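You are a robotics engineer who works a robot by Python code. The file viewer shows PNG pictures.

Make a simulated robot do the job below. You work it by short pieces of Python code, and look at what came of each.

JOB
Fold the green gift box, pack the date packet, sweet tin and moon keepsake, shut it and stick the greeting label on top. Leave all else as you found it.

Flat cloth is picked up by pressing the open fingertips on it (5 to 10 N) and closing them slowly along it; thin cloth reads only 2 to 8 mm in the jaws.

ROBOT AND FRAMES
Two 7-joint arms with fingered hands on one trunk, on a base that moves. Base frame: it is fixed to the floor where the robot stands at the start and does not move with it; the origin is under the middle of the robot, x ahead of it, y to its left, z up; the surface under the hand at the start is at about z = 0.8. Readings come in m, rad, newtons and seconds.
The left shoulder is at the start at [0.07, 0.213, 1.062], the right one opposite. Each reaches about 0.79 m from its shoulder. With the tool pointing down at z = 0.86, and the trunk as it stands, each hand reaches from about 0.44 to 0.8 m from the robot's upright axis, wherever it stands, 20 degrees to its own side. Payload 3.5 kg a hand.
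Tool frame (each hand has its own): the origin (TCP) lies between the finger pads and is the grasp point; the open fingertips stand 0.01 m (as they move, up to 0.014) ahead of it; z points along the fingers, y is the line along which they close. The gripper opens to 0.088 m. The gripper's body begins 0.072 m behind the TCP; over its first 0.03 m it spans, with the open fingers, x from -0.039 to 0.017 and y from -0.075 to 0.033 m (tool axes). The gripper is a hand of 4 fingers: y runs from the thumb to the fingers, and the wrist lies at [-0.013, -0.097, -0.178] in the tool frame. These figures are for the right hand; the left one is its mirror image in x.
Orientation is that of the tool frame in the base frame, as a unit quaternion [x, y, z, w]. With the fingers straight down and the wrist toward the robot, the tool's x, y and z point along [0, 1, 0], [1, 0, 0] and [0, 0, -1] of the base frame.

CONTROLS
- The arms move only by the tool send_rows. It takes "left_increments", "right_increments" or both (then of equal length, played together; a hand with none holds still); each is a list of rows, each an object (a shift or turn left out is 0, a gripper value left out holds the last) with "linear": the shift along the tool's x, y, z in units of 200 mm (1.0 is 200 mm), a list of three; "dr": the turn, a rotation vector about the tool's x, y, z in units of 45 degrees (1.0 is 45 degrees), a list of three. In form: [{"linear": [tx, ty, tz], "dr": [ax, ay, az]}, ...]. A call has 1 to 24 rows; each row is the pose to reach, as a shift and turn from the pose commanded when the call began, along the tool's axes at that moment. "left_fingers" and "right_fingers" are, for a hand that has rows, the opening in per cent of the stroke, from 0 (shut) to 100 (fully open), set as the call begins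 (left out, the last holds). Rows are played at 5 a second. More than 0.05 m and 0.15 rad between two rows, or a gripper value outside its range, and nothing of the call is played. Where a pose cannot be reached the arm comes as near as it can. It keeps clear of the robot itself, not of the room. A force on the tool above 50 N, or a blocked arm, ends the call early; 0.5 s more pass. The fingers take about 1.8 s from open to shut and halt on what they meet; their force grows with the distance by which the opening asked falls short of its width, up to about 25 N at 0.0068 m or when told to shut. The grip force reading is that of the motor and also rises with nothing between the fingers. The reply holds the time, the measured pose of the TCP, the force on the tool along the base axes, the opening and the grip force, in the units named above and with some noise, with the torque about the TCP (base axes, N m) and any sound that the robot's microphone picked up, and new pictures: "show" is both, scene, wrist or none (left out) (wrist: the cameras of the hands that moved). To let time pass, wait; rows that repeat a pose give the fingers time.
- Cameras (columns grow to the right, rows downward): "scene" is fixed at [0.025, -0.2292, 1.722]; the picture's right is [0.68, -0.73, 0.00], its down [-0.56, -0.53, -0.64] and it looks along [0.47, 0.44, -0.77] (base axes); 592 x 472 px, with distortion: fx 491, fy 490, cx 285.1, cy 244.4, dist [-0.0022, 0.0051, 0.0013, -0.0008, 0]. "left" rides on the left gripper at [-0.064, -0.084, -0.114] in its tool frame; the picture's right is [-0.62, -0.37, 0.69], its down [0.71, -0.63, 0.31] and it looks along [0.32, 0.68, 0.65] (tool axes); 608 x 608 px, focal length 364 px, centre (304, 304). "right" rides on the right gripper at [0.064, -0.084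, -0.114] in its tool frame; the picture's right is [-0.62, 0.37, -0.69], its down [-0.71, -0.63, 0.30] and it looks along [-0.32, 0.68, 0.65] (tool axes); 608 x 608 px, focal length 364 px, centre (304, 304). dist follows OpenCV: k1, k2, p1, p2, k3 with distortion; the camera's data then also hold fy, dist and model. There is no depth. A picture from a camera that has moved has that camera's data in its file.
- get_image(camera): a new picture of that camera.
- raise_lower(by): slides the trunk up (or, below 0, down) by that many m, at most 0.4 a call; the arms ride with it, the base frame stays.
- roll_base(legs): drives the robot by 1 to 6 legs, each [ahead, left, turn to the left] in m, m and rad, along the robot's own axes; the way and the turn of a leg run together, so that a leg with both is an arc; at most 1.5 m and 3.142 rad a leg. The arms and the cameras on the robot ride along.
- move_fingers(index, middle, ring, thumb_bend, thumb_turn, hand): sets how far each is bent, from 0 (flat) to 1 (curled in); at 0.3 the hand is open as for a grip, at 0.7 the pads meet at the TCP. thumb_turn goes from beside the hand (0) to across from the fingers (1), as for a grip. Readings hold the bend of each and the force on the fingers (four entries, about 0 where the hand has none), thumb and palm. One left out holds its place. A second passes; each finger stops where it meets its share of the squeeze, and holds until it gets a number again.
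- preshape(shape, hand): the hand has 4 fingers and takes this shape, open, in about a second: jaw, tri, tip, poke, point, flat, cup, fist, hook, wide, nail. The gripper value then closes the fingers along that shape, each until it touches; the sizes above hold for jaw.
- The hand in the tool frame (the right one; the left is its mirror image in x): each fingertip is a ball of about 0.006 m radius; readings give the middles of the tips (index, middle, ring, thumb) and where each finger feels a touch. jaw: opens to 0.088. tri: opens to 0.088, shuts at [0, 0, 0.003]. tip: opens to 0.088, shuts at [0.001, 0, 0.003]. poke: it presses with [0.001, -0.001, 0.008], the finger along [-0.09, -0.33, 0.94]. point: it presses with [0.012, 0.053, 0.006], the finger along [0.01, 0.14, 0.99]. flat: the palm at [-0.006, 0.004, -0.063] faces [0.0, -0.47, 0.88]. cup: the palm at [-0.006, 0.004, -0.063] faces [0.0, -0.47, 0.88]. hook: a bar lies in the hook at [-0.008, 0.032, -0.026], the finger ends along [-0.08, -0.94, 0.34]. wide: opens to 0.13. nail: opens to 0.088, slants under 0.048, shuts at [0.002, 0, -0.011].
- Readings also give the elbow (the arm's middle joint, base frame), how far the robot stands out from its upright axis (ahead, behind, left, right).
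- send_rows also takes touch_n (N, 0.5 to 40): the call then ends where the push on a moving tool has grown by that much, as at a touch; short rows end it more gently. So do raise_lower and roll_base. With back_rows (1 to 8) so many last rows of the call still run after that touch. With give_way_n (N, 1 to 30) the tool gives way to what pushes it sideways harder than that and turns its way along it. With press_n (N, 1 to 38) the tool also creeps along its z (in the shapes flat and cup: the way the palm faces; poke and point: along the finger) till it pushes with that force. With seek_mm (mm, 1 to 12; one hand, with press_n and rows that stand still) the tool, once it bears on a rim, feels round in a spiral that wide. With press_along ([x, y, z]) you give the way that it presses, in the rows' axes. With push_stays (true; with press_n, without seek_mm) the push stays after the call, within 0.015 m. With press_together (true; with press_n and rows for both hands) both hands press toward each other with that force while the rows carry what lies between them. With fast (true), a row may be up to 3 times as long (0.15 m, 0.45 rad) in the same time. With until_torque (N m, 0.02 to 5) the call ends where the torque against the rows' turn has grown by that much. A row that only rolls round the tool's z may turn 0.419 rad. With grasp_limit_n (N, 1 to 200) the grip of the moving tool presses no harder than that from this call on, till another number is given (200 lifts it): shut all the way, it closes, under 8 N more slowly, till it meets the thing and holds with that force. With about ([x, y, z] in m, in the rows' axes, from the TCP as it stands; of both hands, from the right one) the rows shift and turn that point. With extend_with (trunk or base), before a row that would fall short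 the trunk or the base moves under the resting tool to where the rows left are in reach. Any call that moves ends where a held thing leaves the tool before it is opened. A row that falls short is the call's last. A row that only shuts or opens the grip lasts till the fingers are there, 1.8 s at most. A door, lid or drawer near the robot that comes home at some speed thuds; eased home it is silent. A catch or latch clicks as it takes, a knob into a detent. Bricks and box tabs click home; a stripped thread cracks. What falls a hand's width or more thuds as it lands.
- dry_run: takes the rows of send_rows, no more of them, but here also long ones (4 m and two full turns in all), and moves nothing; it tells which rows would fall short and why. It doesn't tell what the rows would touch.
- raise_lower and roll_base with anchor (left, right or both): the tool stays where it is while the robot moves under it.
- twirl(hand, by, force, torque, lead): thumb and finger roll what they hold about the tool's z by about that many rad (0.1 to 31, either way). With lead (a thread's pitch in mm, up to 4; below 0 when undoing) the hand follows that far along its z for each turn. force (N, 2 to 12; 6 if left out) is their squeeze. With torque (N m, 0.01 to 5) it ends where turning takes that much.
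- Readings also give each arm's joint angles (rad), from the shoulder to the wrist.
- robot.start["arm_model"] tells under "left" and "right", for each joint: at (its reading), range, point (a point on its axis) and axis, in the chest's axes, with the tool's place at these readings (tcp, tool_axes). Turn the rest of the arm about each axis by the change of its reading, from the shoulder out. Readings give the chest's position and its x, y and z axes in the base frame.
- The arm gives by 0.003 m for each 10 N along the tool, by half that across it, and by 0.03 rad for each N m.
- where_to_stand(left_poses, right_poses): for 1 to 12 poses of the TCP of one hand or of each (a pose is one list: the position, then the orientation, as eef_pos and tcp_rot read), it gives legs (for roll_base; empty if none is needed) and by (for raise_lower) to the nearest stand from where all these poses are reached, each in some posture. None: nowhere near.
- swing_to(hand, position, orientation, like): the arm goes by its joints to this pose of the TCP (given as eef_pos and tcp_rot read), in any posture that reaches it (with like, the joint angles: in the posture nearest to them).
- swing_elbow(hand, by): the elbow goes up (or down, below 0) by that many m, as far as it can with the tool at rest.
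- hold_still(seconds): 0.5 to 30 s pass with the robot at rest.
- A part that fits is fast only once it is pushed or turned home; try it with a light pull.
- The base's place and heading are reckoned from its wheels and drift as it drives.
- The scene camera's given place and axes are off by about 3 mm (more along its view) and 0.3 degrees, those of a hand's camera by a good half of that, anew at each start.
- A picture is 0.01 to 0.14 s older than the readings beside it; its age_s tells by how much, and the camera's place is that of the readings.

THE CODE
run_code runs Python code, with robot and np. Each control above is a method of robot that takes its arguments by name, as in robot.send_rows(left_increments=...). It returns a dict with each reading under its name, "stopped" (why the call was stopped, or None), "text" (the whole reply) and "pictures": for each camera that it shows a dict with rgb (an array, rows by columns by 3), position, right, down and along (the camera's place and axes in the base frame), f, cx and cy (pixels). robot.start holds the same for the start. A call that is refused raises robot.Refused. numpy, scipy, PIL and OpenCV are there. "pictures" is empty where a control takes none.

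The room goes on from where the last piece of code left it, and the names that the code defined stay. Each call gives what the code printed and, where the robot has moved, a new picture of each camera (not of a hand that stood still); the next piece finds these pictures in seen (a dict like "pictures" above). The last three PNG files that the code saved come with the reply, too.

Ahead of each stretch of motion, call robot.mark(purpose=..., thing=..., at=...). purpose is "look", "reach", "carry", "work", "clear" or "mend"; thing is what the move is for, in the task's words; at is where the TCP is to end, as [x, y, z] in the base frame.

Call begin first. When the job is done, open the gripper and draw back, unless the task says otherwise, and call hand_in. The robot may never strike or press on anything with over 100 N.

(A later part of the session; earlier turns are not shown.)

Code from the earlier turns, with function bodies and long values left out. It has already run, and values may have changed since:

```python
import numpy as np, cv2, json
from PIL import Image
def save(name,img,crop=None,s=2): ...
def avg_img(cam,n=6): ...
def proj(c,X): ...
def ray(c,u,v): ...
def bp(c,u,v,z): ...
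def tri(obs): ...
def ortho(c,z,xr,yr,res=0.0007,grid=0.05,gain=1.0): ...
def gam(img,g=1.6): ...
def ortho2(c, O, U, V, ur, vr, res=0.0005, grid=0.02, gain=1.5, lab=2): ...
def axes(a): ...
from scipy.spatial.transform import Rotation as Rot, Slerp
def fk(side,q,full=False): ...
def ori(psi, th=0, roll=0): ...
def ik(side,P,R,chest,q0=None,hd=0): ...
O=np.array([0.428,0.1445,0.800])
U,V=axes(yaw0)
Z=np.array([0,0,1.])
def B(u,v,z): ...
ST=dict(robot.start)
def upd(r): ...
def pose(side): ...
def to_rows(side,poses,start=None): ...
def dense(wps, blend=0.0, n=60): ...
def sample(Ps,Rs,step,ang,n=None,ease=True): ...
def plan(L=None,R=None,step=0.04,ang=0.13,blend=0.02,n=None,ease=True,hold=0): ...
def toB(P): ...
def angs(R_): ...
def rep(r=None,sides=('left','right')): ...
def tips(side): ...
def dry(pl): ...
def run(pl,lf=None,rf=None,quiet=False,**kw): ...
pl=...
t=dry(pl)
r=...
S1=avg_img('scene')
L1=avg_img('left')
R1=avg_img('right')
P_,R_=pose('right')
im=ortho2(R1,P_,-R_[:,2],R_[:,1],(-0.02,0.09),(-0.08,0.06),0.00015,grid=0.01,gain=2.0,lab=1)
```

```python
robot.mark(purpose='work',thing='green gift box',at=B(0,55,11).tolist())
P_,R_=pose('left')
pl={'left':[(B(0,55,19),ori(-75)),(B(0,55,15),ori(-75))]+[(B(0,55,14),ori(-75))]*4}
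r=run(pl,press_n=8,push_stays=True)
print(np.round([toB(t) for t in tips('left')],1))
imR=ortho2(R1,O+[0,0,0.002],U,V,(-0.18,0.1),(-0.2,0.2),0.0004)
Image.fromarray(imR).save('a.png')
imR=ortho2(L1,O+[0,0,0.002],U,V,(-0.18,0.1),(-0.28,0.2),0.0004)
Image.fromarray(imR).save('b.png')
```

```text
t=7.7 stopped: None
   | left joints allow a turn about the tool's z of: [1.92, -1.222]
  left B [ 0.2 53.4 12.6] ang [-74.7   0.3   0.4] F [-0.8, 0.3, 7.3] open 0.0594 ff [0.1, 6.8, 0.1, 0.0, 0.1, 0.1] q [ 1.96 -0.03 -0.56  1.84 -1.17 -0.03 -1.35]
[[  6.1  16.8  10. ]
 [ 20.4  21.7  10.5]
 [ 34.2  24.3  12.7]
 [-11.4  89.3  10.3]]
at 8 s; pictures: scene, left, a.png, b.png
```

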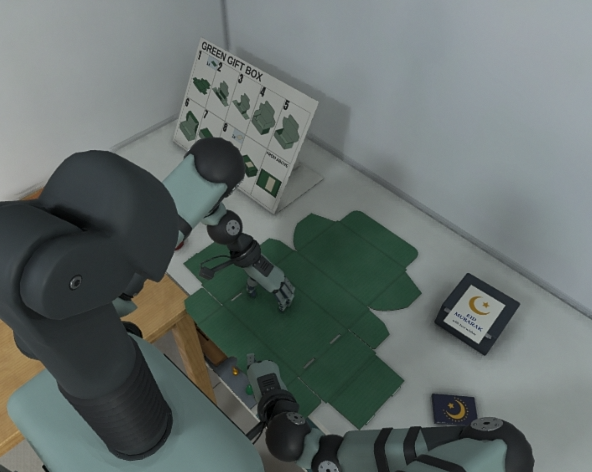

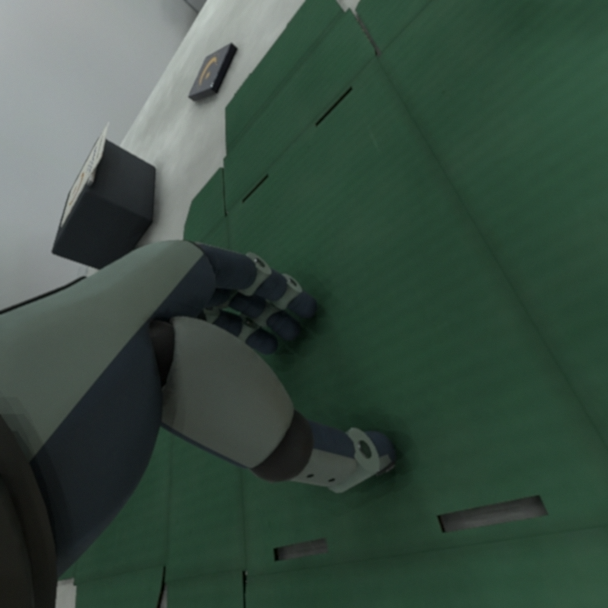

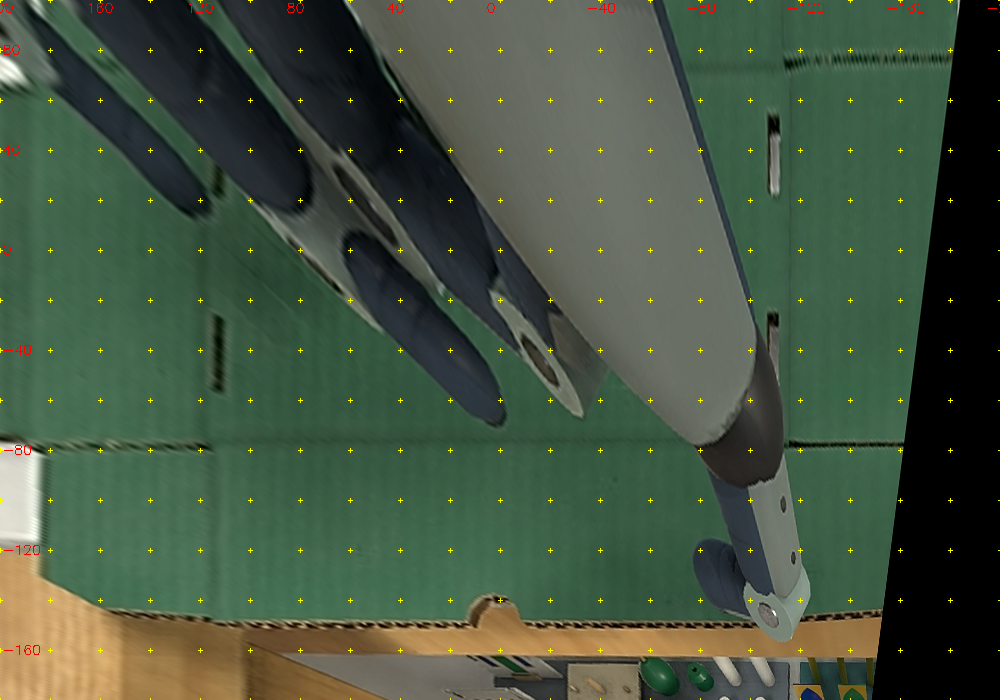

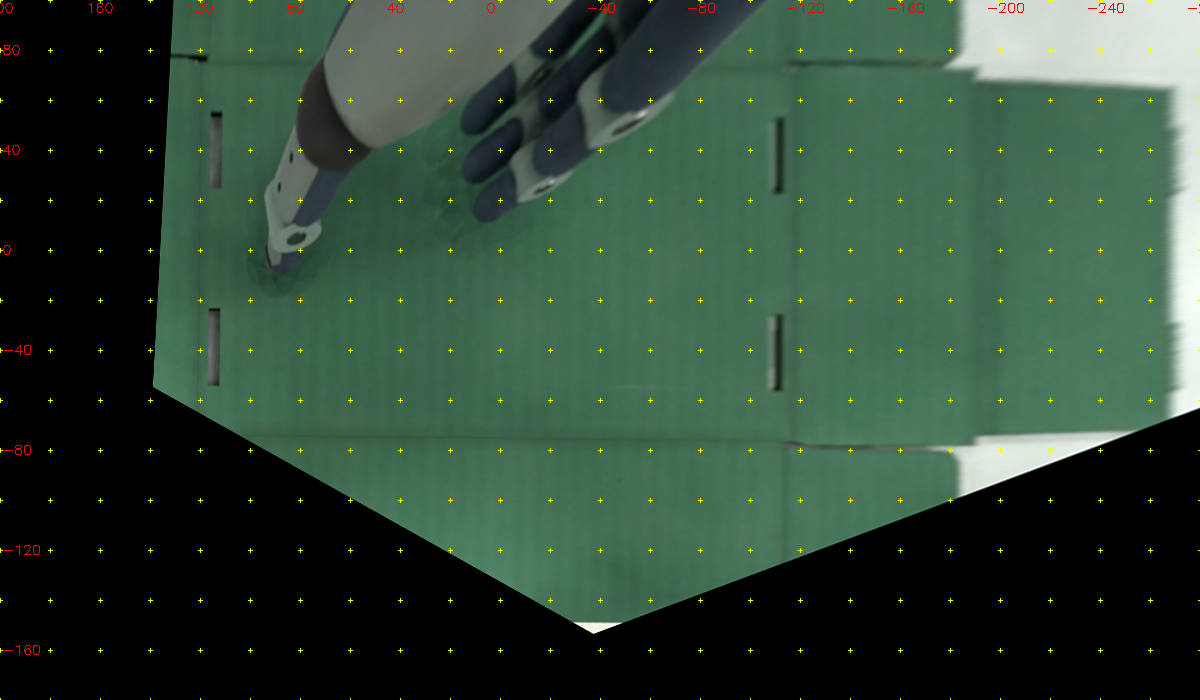

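```python
O=B(-1,0,0); yaw0=np.radians(-2.6); U,V=axes(yaw0)
def at(side,fi,Pw,R_,tipv=None):
    t=np.array(ST[side+'_fingertips'][fi]) if tipv is None else np.array(tipv)
    return (np.array(Pw)-R_@t,R_)
def fw_ball(al,r,v,off=7.0):
    a=np.radians(al); return B(-75-r*np.cos(a)-off*np.sin(a),v,3+r*np.sin(a)-off*np.cos(a))
print(np.round([toB(t) for t in tips('right')],1))
for yaw in (35,40,45,50):
  for v in (-80,-100):
    R_=ori(yaw,23)
    w=[at('right',3,B(-162,v,5),R_),at('right',3,B(-158,v,-7),R_),at('right',3,B(-145,v,-7),R_)]+[at('right',3,fw_ball(a,r,v),R_) for a,r in ((10,69),(30,64),(60,58),(90,55),(120,55))]
    print(yaw,v,dry({'right':w}).split('\n')[0])
```

```text
[[-141.5  -59.    51.6]
 [-150.8  -96.9   67.1]
 [-141.  -108.    73.5]
 [-164.1 -106.5   31.6]]
35 -80 right hand would fall short: row 1, 2, 3, 4, 5, 6 (row 1: joint 5, 7 at its end (1 is at the shoulder); short by 0.011 m and 0.175 rad; another posture of the arm reaches the last pose; with extend_with the robot looks for a place from which the rows are in reach)
35 -100 right hand would fall short: row 1, 2, 3, 4, 5, 6 (row 1: joint 5, 7 at its end (1 is at the shoulder); short by 0.01 m and 0.192 rad; another posture of the arm reaches the last pose; with extend_with the robot looks for a place from which the rows are in reach)
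40 -80 right hand would fall short: row 1, 2 (row 1: joint 5, 7 at its end (1 is at the shoulder); short by 0.008 m and 0.087 rad; another posture of the arm reaches the last pose; with extend_with the robot looks for a place from which the rows are in reach)
40 -100 right hand would fall short: row 1, 2, 5 (row 1: joint 5, 7 at its end (1 is at the shoulder); short by 0.006 m and 0.087 rad; another posture of the arm reaches the last pose; with extend_with the robot looks for a place from which the rows are in reach)
45 -80 every row is in reach
45 -100 every row is in reach
50 -80 every row is in reach
50 -100 every row is in reach
at 8 s; pictures: scene
```

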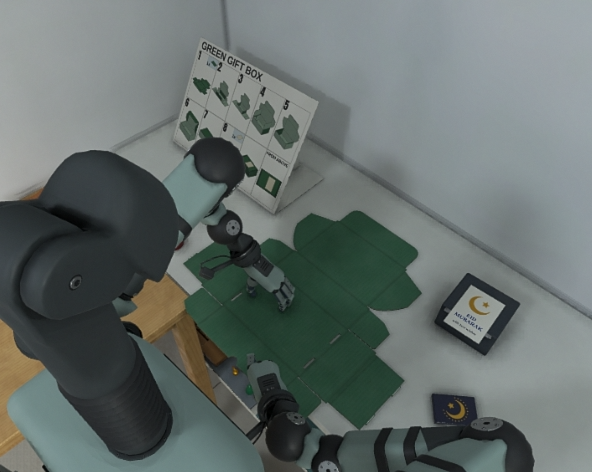

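```python
Rf=ori(48,23); vf=-88
robot.mark(purpose='reach',thing='green gift box front wall',at=at('right',3,B(-145,vf,-7),Rf)[0].tolist())
w=[at('right',3,B(-163,vf-6,8),Rf),at('right',3,B(-159,vf-4,-7),Rf),at('right',3,B(-145.5,vf,-7),Rf)]
pl=plan(R=w,step=0.012,ang=0.06,blend=0.005)
r=run(pl)
print(np.round([toB(t) for t in tips('right')],1))
```

```text
t=9.6 stopped: None
   | right joints allow a turn about the tool's z of: [0.175, -2.443]
  right B [-125.2  -63.    -7.3] ang [48.  22.9 -0.2] F [-0.8, 0.3, 0.3] open 0.0438 ff [0.1, 0.1, 0.0, 0.1, 0.4, 0.1] q [ 1.02  0.29  0.84  2.19 -1.07  1.01 -2.55]
[[-113.4  -46.4   14. ]
 [-131.1  -82.    27.5]
 [-124.   -95.2   33.7]
 [-144.8  -87.2   -8.7]]
at 10 s; pictures: scene, right
```

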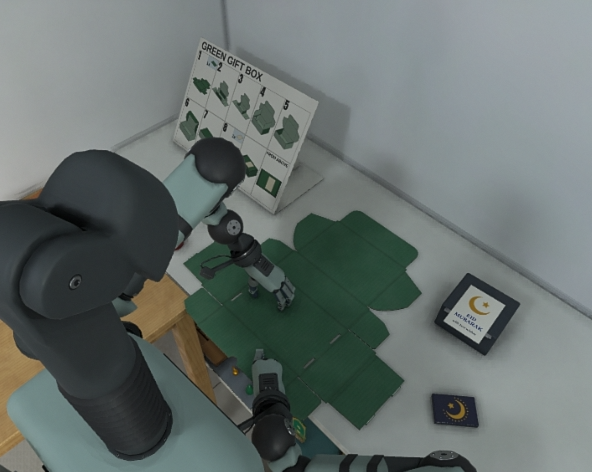

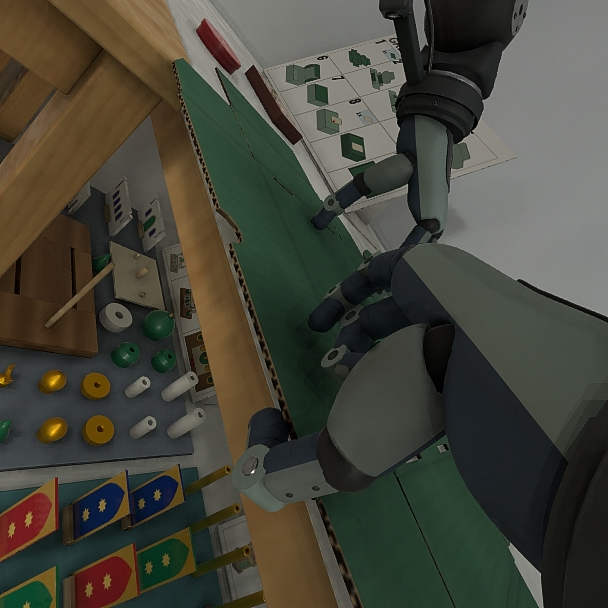

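```python
arc=((0,70),(10,69),(20,67),(30,65),(45,61),(60,58),(75,56),(90,55),(105,55),(118,55))
w=[at('right',3,fw_ball(a,r_,vf),Rf) for a,r_ in arc]
robot.mark(purpose='work',thing='green gift box front wall',at=w[-1][0].tolist())
pl=plan(R=w,step=0.008,ang=0.06,blend=0.004,hold=2); print(len(pl['right']))
r=run(pl); rep(sides=('left',))
print(np.round([toB(t) for t in tips('right')],1))
Lp=robot.get_image(camera='left')['pictures']['left']; Image.fromarray(gam(Lp['rgb'],1.4)).save('a.png')
```

```text
20
t=14.1 stopped: None
   | right joints allow a turn about the tool's z of: [1.396, -2.618]
  right B [-37.8 -65.   57.7] ang [48.2 23.2  0.3] F [-3.1, -1.9, -3.3] open 0.0437 ff [0.1, 0.1, 0.0, 0.1, 4.0, 0.1] q [ 1.31  0.49  1.21  2.2  -0.01  0.94 -1.67]
  left B [ 3.4 53.2 11.9] ang [-74.6   0.2   0.4] F [0.6, 0.0, 7.3] open 0.061 ff [1.1, 3.9, 0.0, 0.0, 2.0, 0.0] q [ 1.96 -0.03 -0.56  1.83 -1.17 -0.03 -1.35]
[[-26.  -48.6  79.1]
 [-43.5 -84.4  92.3]
 [-36.3 -97.6  98.4]
 [-56.7 -89.8  56.7]]
at 14 s; pictures: scene, right, a.png
```

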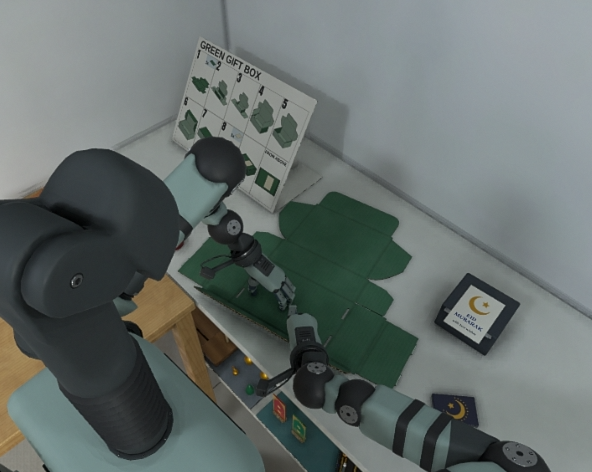

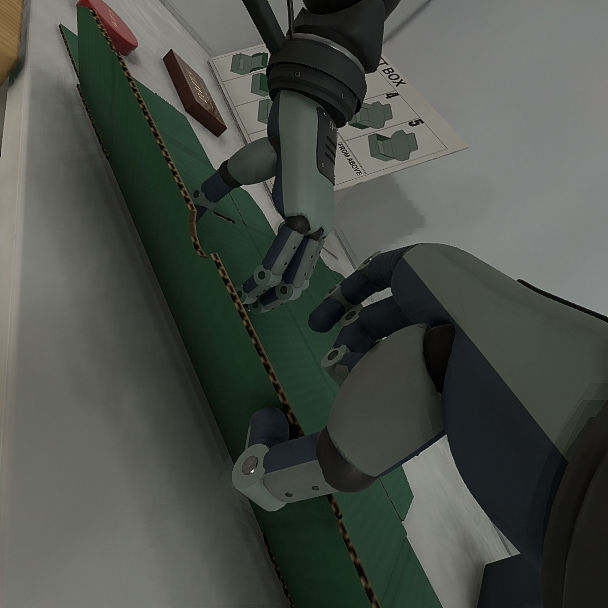

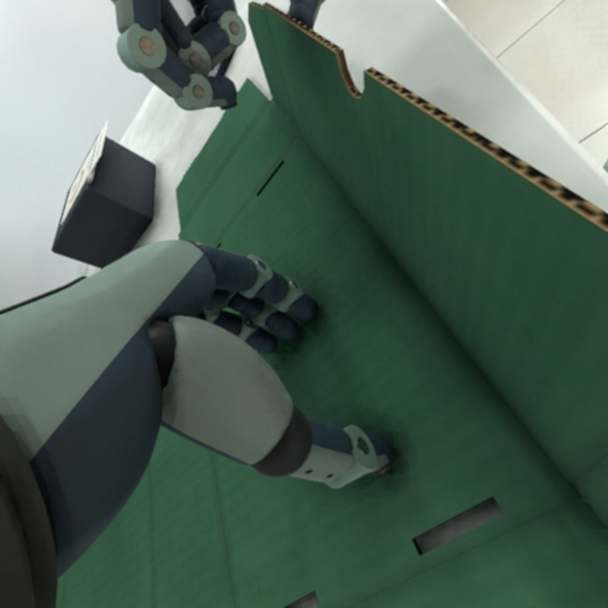

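```python
S2=avg_img('scene');L2=avg_img('left');R2=avg_img('right')
SOFF=np.array([0.0065,0.008,0.0])
Image.fromarray(ortho2(S2,O+SOFF+[0,0,0.003],U,V,(-0.18,0.42),(-0.36,0.42),0.0006)).save('a.png')
Image.fromarray(ortho2(L2,O+[0,0,0.003],U,V,(-0.16,0.12),(-0.28,0.2),0.0004)).save('b.png')
d=np.abs(S2['rgb'].astype(int)-S1['rgb'].astype(int)).clip(0,63).astype(np.uint8)*4
save('c.png',np.hstack([gam(S2['rgb'][30:260,170:350],1.3),d[30:260,170:350]]),None,3)
```

```text
at 14 s; pictures: a.png, b.png, c.png
```

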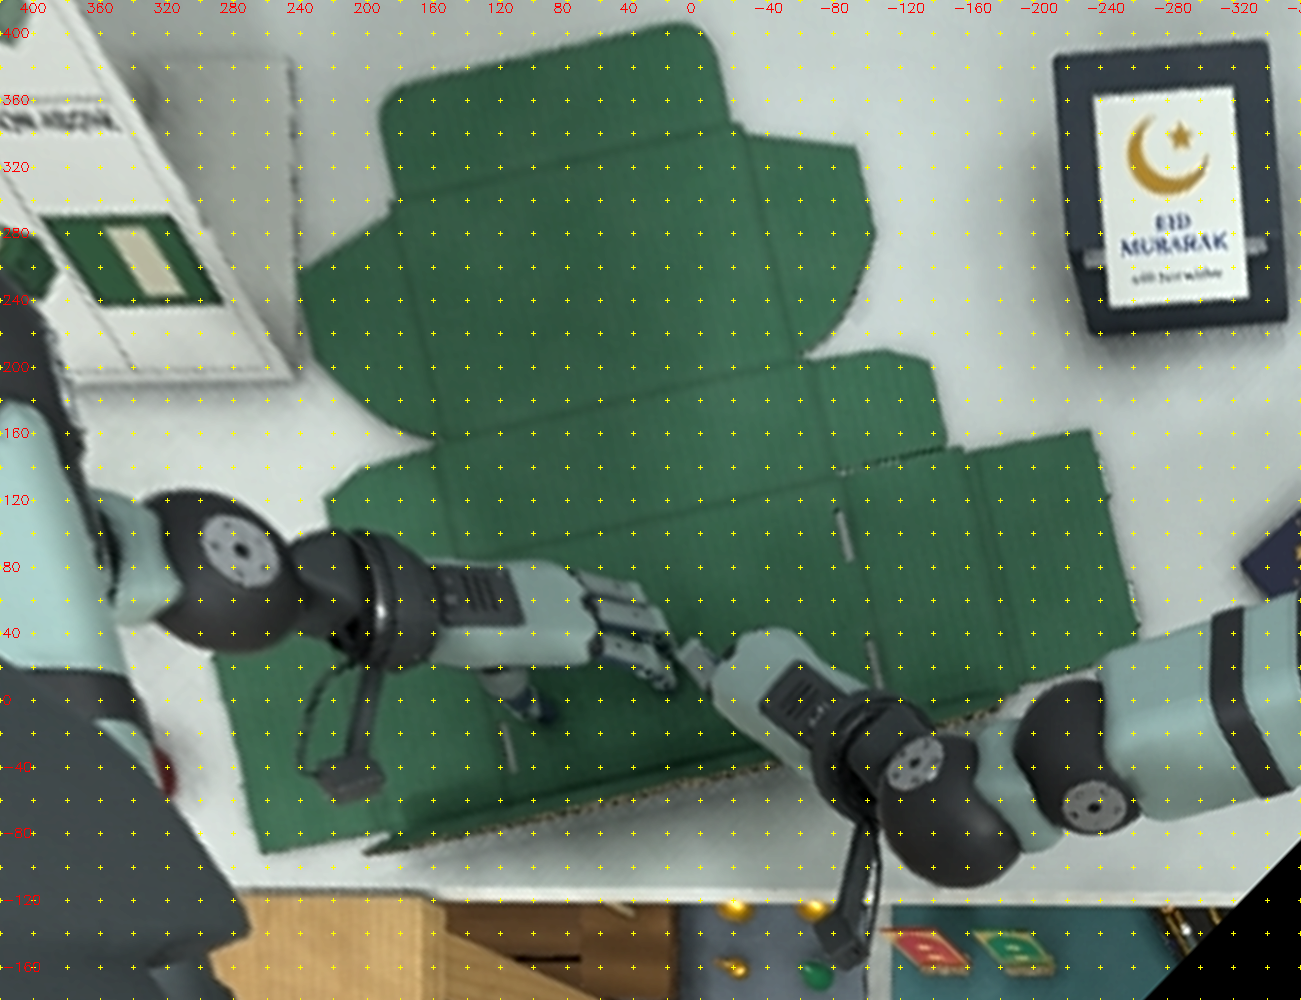

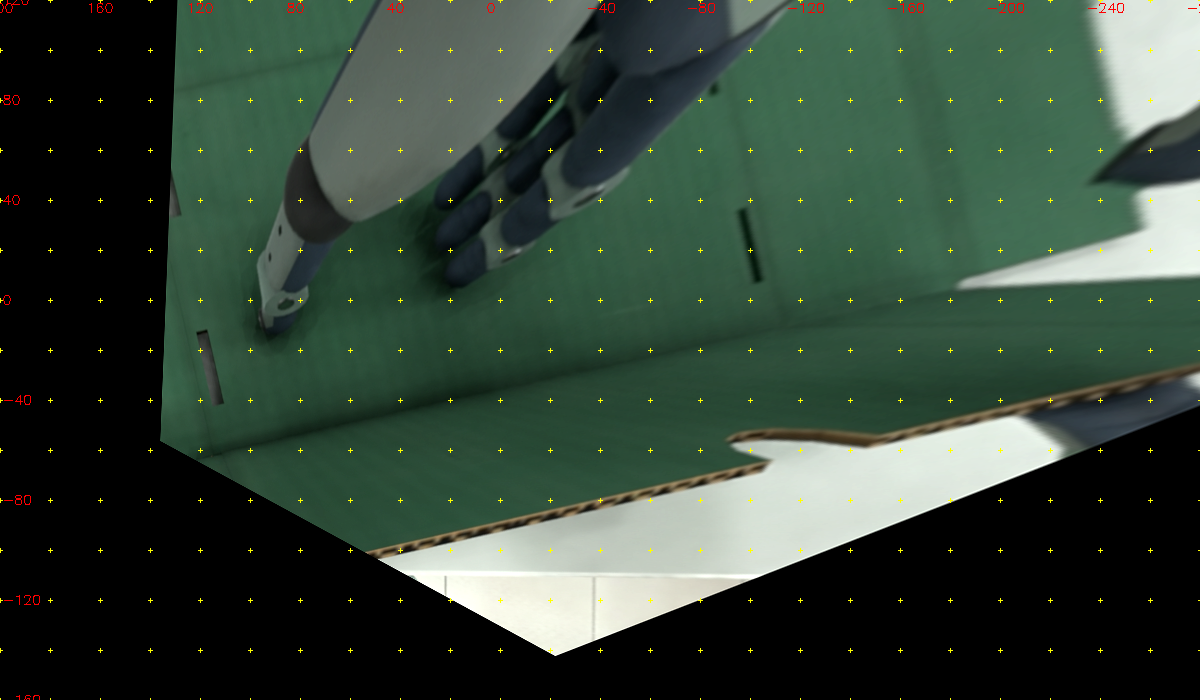

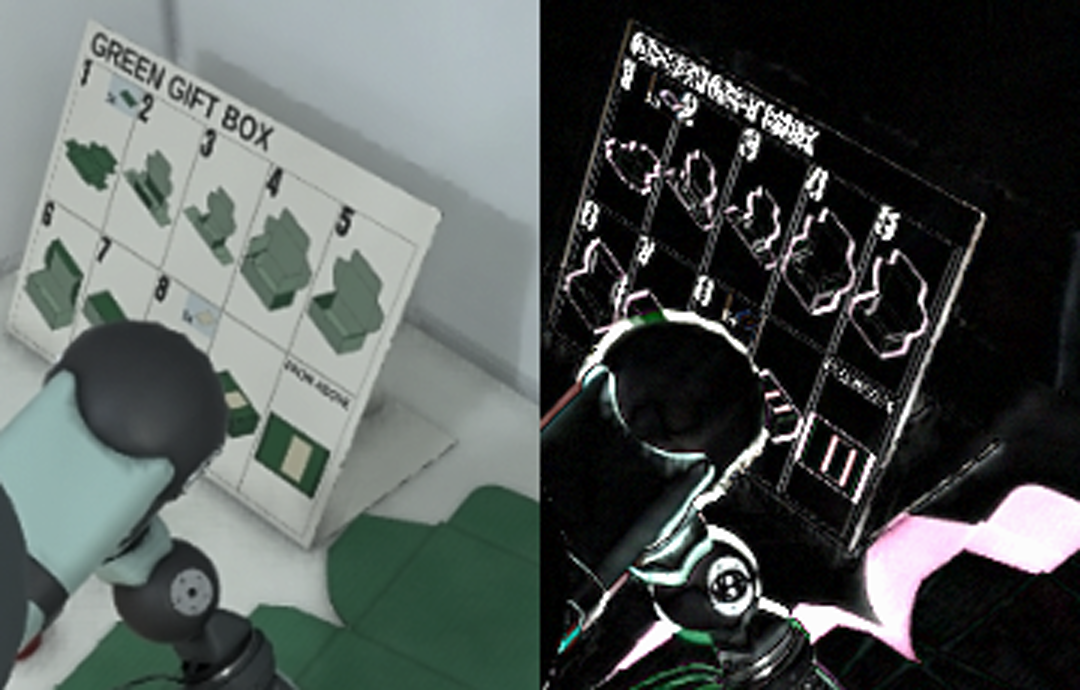

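```python
def T_(R=np.eye(3),t=(0,0,0)):
    M=np.eye(4); M[:3,:3]=R; M[:3,3]=t; return M
def Rz(a): return Rot.from_euler('z',a,degrees=True).as_matrix()
def Ry(a): return Rot.from_euler('y',a,degrees=True).as_matrix()
def child(M,org,head,ang): return M@T_(Rz(head)@Ry(-ang),(org[0],org[1],0))
HU,HV,HW=74.5,118.5,72.5
A0=dict(f=0,b=0,efl=0,efr=0,ebl=0,ebr=0,sl=0,sr=0,tl=0,tr=0,il=0,ir=0,lid=0,tuck=0,dl=0,dr=0)
def panels(A,zc=2.0):
    A={**A0,**A}; out={}
    M=T_(t=(0,0,zc)); rect=lambda l,w,w2=None:[(0,-w),(l,-(w2 or w)),(l,(w2 or w)),(0,w)]
    out['base']=(M,[(-HU,-HV),(HU,-HV),(HU,HV),(-HU,HV)])
    for i,(su,sv) in enumerate(((1,1),(1,-1),(-1,1),(-1,-1))):
        out['slot%d'%i]=(M,[(su*24,sv*110),(su*54,sv*110),(su*54,sv*114.5),(su*24,sv*114.5)])
    F=child(M,(-HU,0),180,A['f']); out['f']=(F,rect(HW,114.5))
    Bk=child(M,(HU,0),0,A['b']); out['b']=(Bk,rect(HW,114.5))
    ear=lambda s:[(0,s*2.5),(66,s*2.5),(69.5,s*6),(69.5,s*54),(46,s*66),(0,s*70)]
    out['efr']=(child(F,(0,114.5),90,A['efr']),ear(-1)); out['efl']=(child(F,(0,-114.5),-90,A['efl']),ear(1))
    out['ebl']=(child(Bk,(0,114.5),90,A['ebl']),ear(-1)); out['ebr']=(child(Bk,(0,-114.5),-90,A['ebr']),ear(1))
    for s,k in ((1,'l'),(-1,'r')):
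        S=child(M,(0,s*HV),s*90,A['s'+k]); out['s'+k]=(S,rect(73,75))
        Tt=child(S,(73,0),0,A['t'+k]); out['t'+k]=(Tt,rect(6.3,71))
        I=child(Tt,(6.3,0),0,A['i'+k]); out['i'+k]=(I,[(0,-71),(71,-68),(71,-52),(74,-51),(74,-27),(71,-26),(71,26),(74,27),(74,51),(71,52),(71,68),(0,71)])
    Ld=child(Bk,(HW,0),0,A['lid']); out['lid']=(Ld,rect(145,106))
    out['tuck']=(child(Ld,(145,0),0,A['tuck']),[(0,-101),(46,-101),(60,-95),(66,-81),(66,81),(60,95),(46,101),(0,101)])
    dust=lambda s:[(0,s*2),(15,s*6),(33,s*17),(48,s*36),(64,s*63),(64,s*116),(0,s*138)]
    out['dl']=(child(Ld,(0,106),90,A['dl']),dust(-1)); out['dr']=(child(Ld,(0,-106),-90,A['dr']),dust(1))
    return out
def ppt(A,name,x,y,z=0):
    M=panels(A)[name][0]; return (M@np.array([x,y,z,1]))[:3]
def Bv(p): p=np.asarray(p,float); return O+(p[...,0:1]*U+p[...,1:2]*V+p[...,2:3]*Z)/1000
def fixS(c):
    c=dict(c); c['position']=np.array(c['position'])-SOFF; return c
def overlay(c,A,s=2,crop=None,g=1.6,only=None,pts=()):
    im=cv2.resize(gam(c['rgb'],g),None,fx=s,fy=s,interpolation=cv2.INTER_CUBIC)
    for n,(M,pl) in panels(A,3.0).items():
        if only and n not in only: continue
        pl=np.array(pl,float); 
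        for a,b in zip(pl,np.roll(pl,-1,0)):
            q=a+np.linspace(0,1,12)[:,None]*(b-a); q=(M[:3,:2]@q.T).T+M[:3,3]; W=Bv(q)
            ok=(W-c['position'])@c['along']>0.02
            if ok.sum()<2: continue
            uv=(proj(c,W[ok])+0.5)*s-0.5
            if np.abs(uv).max()<2e4: cv2.polylines(im,[np.round(uv*4).astype(np.int32)],False,(255,60,255),1,cv2.LINE_AA,2)
    for p in pts:
        uv=(proj(c,p)+0.5)*s; cv2.circle(im,tuple(int(x) for x in uv),4,(255,255,0),1)
    if crop: x0,y0,x1,y1=[int(k*s) for k in crop]; im=im[y0:y1,x0:x1]
    return im
def setB(u,v,dyaw):
    global O,yaw0,U,V
    O=B(u,v,0); yaw0+=np.radians(dyaw); U,V=axes(yaw0); print('O',O,'yaw',np.degrees(yaw0))
setB(35.6,16.4,12.5)
A=dict(f=61)
Image.fromarray(overlay(fixS(S2),A,3,(150,150,480,440))).save('a.png')
Image.fromarray(overlay(L2,A,2)).save('b.png')
Image.fromarray(overlay(R2,A,2)).save('c.png')
for s in ('left','right'): print(np.round([toB(t) for t in tips(s)],1))
```

```text
O [0.4633 0.1593 0.8   ] yaw 9.9
[[-25.1   6.8   9.3]
 [ -9.8   6.5   8.6]
 [  3.7   7.2  11.9]
 [-25.8  80.    7.8]]
[[ -74.2  -50.1   79.1]
 [ -99.   -81.2   92.3]
 [ -94.9  -95.8   98.4]
 [-113.1  -83.7   56.7]]
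at 14 s; pictures: a.png, b.png, c.png
```

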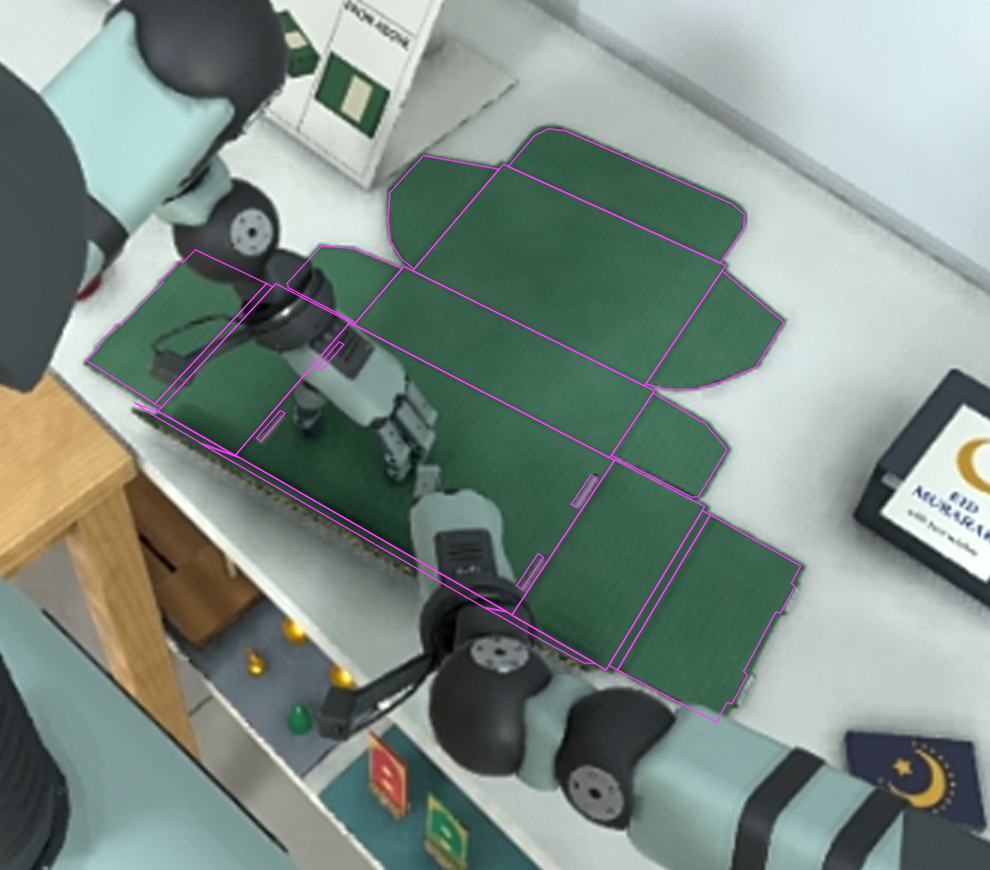

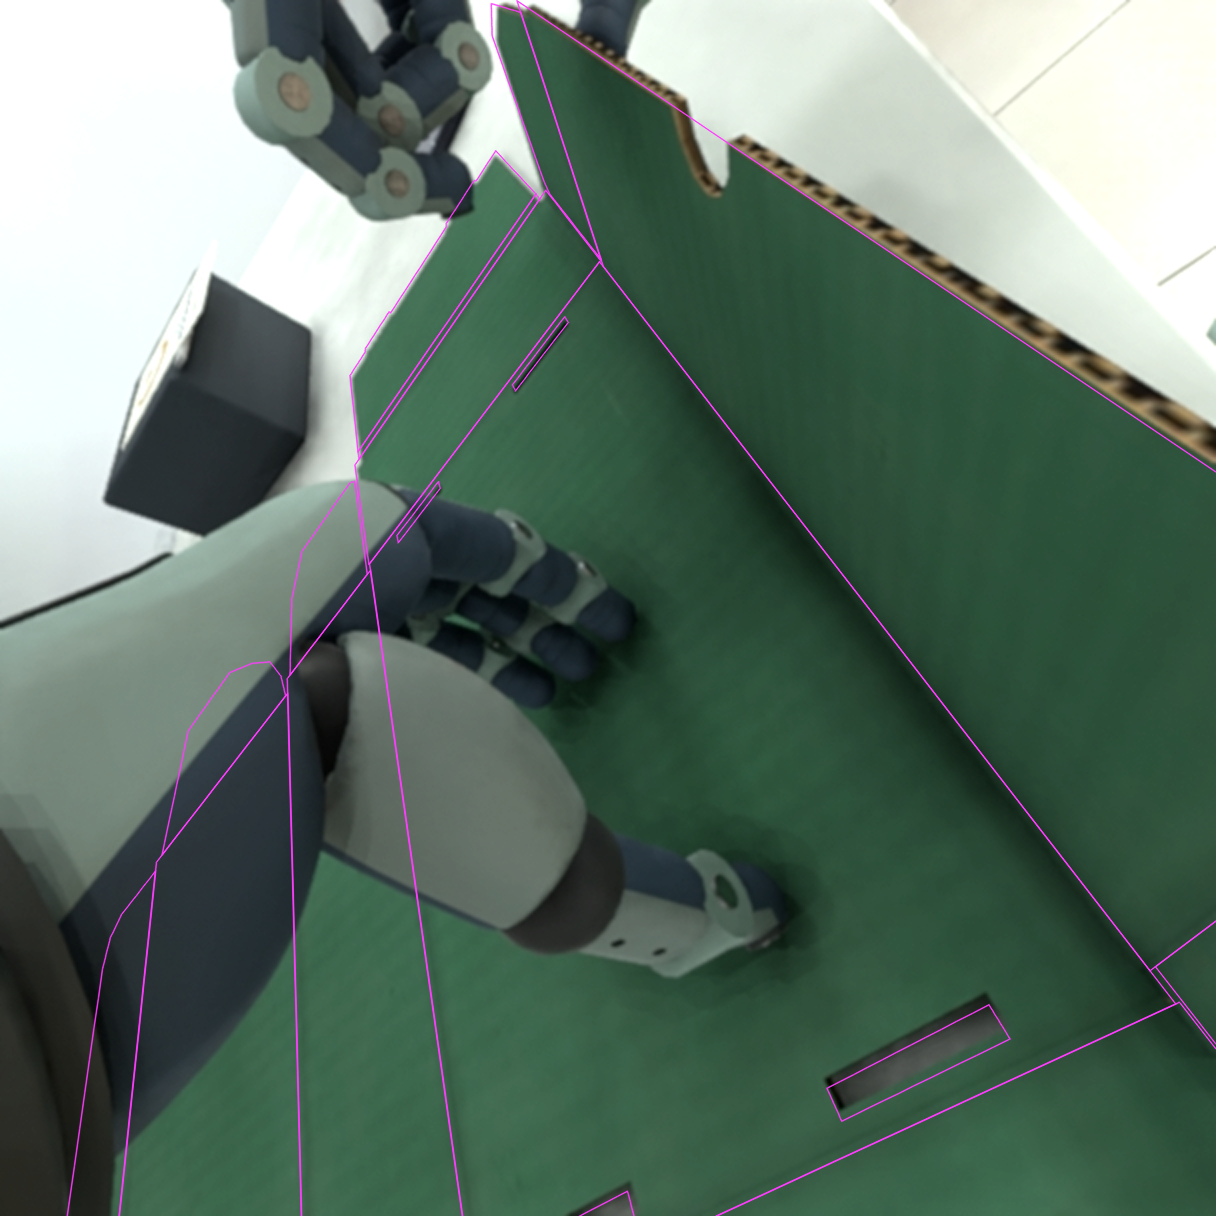

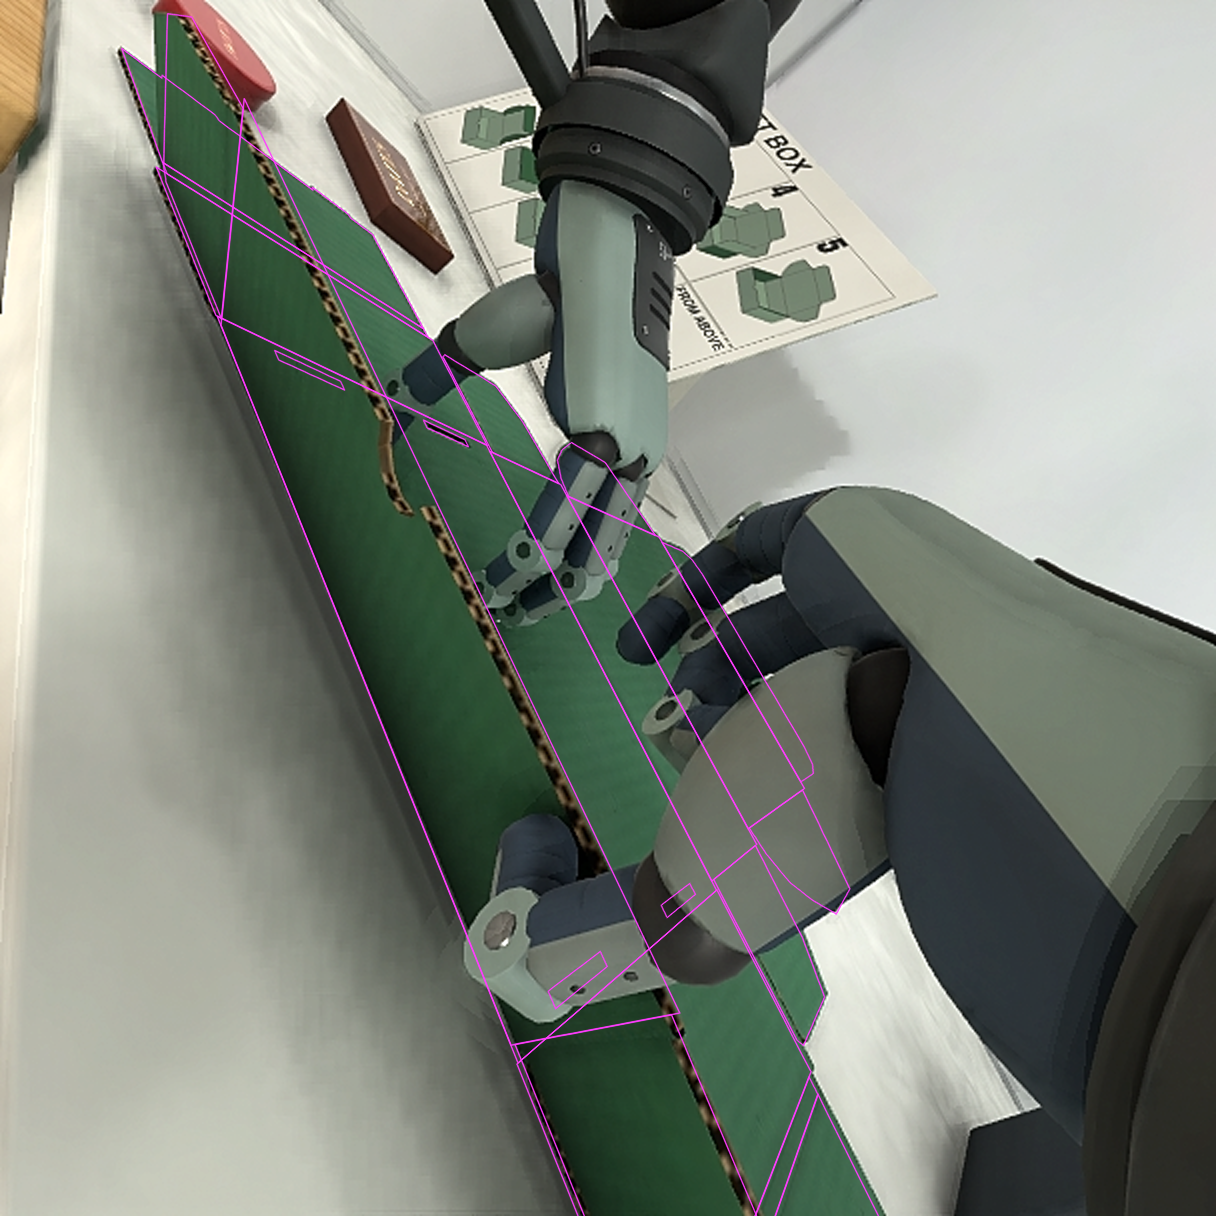

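```python
robot.mark(purpose='work',thing='green gift box',at=pose('left')[0].tolist())
r=upd(robot.send_rows(left_increments=[{'linear':[0,0,0.01]},{'linear':[0,0,0.02]},{'linear':[0,0,0.025]},{'linear':[0,0,0.025]}],press_n=26,push_stays=True)); rep(r)
print(np.round([toB(t) for t in tips('left')],1),ST['left_bend'])
def fw_ball(al,r,v,off=7.5):
    a=np.radians(al); return B(-74.5-r*np.cos(a)-off*np.sin(a),v,3+r*np.sin(a)-off*np.cos(a))
Rf=pose('right')[1]
w=[at('right',3,fw_ball(a,r_,v),Rf) for a,r_,v in ((70,64,-82),(80,62.5,-80),(88,61.5,-79))]
robot.mark(purpose='work',thing='green gift box front wall',at=w[-1][0].tolist())
r=run(plan(R=w,step=0.006,blend=0.003,hold=2)); rep(sides=('left',))
print(np.round([toB(t) for t in tips('right')],1))
def look(A,cams=('left','right'),scene=True,crop=(150,130,500,450),n=2):
    global CL,CR,CS
    names=iter('abc')
    if scene:
        CS=fixS(avg_img('scene',4)); Image.fromarray(overlay(CS,A,3,crop,1.4)).save(next(names)+'.png')
    if 'left' in cams:
        CL=avg_img('left',n); Image.fromarray(overlay(CL,A,1.6)).save(next(names)+'.png')
    if 'right' in cams:
        CR=avg_img('right',n); Image.fromarray(overlay(CR,A,1.6)).save(next(names)+'.png')
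look(dict(f=88),('left',),False)
```

```text
t=15.1 stopped: None
   | left joints allow a turn about the tool's z of: [2.094, -1.222]
  left B [-23.   43.2  11.8] ang [-74.6   0.4   0.6] F [1.6, 1.2, 27.2] open 0.0595 ff [10.1, 4.9, 0.0, 0.0, 12.2, 0.1] q [ 1.95 -0.03 -0.55  1.82 -1.17 -0.03 -1.34]
  right B [-88.6 -63.9  56.5] ang [48.1 23.2  0.4] F [-1.9, -1.1, -2.1] open 0.0438 ff [0.0, 0.1, 0.0, 0.1, 3.6, 0.0] q [ 1.31  0.48  1.21  2.2  -0.02  0.93 -1.67]
[[-24.1   7.7   8.4]
 [ -9.7   9.6   8.7]
 [  4.1   7.5  12. ]
 [-26.3  81.2   9.1]] [0.44, 0.43, 0.42, 0.42, 0.99]
t=17.0 stopped: None
   | right joints allow a turn about the tool's z of: [1.396, -2.618]
  right B [-60.7 -61.2  67.1] ang [48.1 23.2  0.4] F [-3.5, -1.6, 0.4] open 0.0435 ff [0.0, 0.0, 0.0, 0.0, 3.9, 0.0] q [ 1.37  0.46  1.26  2.12  0.13  0.86 -1.52]
  left B [-23.1  43.2  11.8] ang [-74.6   0.4   0.6] F [1.2, 1.6, 27.1] open 0.0595 ff [10.0, 4.6, 0.0, 0.1, 12.0, 0.0] q [ 1.95 -0.03 -0.55  1.82 -1.17 -0.03 -1.34]
[[-45.6 -47.7  88.5]
 [-70.5 -78.8 101.7]
 [-66.4 -93.3 107.8]
 [-84.8 -79.3  67.8]]
at 17 s; pictures: scene, right, a.png
```

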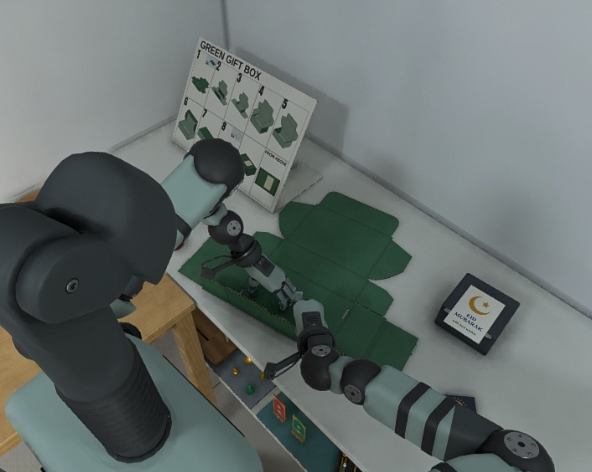

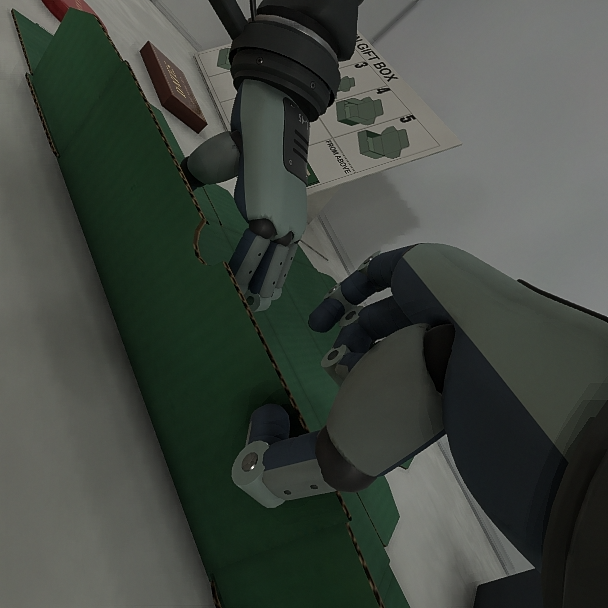

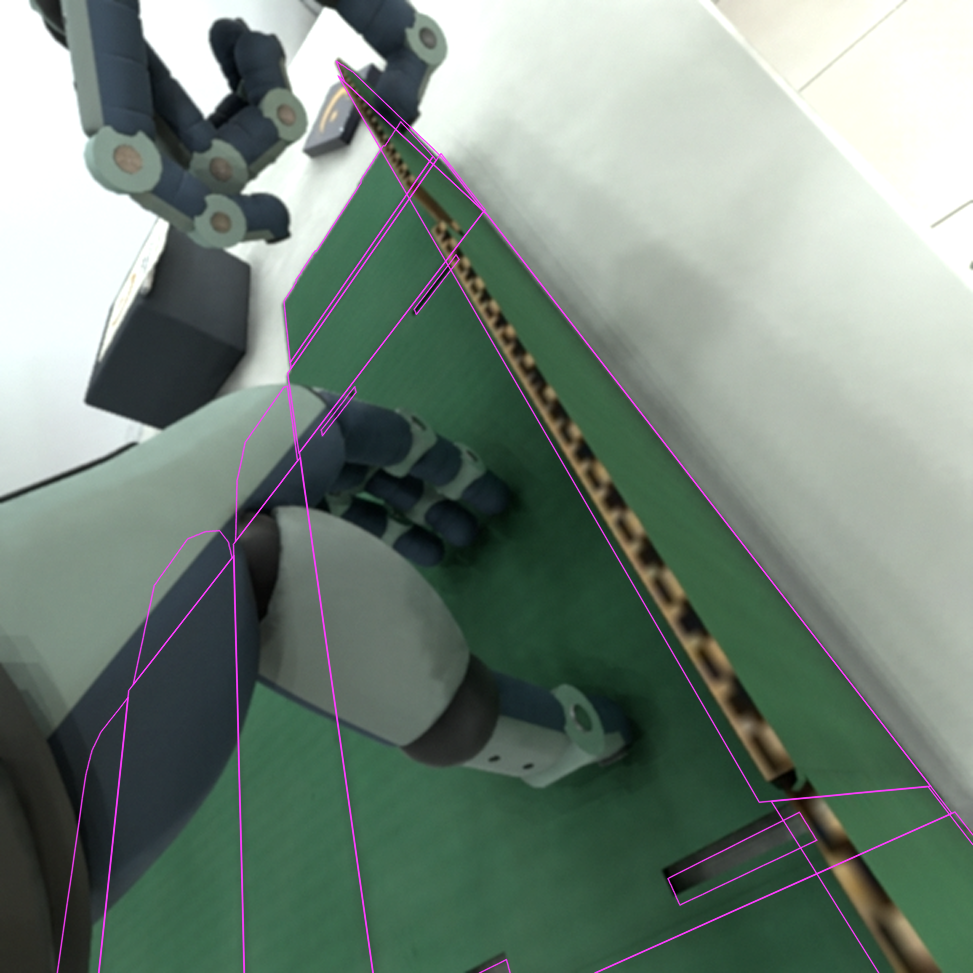

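```python
w=[at('right',3,fw_ball(a,r_,v),Rf) for a,r_,v in ((97,61,-79),(106,60,-79),(116,60,-79))]
robot.mark(purpose='work',thing='green gift box front wall',at=w[-1][0].tolist())
r=run(plan(R=w,step=0.007,blend=0.003,hold=2)); rep(sides=('left',))
print(np.round([toB(t) for t in tips('right')],1))
CL=avg_img('left',2); Image.fromarray(overlay(CL,dict(f=114),1.3)).save('a.png')
w=[at('right',3,fw_ball(a,r_,v),Rf) for a,r_,v in ((104,60,-81),(92,59,-85))]
r=run(plan(R=w,step=0.01,blend=0.003,hold=2)); print(np.round([toB(t) for t in tips('right')],1))
CL=avg_img('left',2); Image.fromarray(overlay(CL,dict(f=92),1.3)).save('b.png')
```

```text
t=18.7 stopped: None
   | right joints allow a turn about the tool's z of: [1.571, -2.443]
  right B [-30.9 -59.4  60.3] ang [48.1 23.2  0.5] F [-7.2, -1.1, 1.5] open 0.0442 ff [0.1, 0.0, 0.0, 0.0, 6.7, 0.1] q [ 1.37  0.43  1.29  2.    0.16  0.77 -1.51]
  left B [-22.9  43.3  11.8] ang [-74.7   0.2   0.6] F [3.0, 1.5, 26.0] open 0.0596 ff [8.8, 5.3, 0.0, 0.0, 14.2, 0.0] q [ 1.96 -0.03 -0.56  1.82 -1.17 -0.04 -1.34]
[[-15.7 -45.9  81.7]
 [-40.6 -77.1  94.9]
 [-36.5 -91.6 100.9]
 [-56.2 -77.   59.2]]
t=20.3 stopped: None
   | right joints allow a turn about the tool's z of: [1.396, -2.618]
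  right B [-52.8 -67.9  62.6] ang [48.  23.2  0. ] F [-2.5, -0.7, 0.9] open 0.0442 ff [0.1, 0.0, 0.0, 0.1, 1.9, 0.0] q [ 1.37  0.47  1.26  2.1   0.13  0.83 -1.53]
[[-37.7 -54.4  84. ]
 [-62.7 -85.4  97.3]
 [-58.7 -99.9 103.4]
 [-77.5 -87.   61.6]]
at 20 s; pictures: scene, right, a.png, b.png
```

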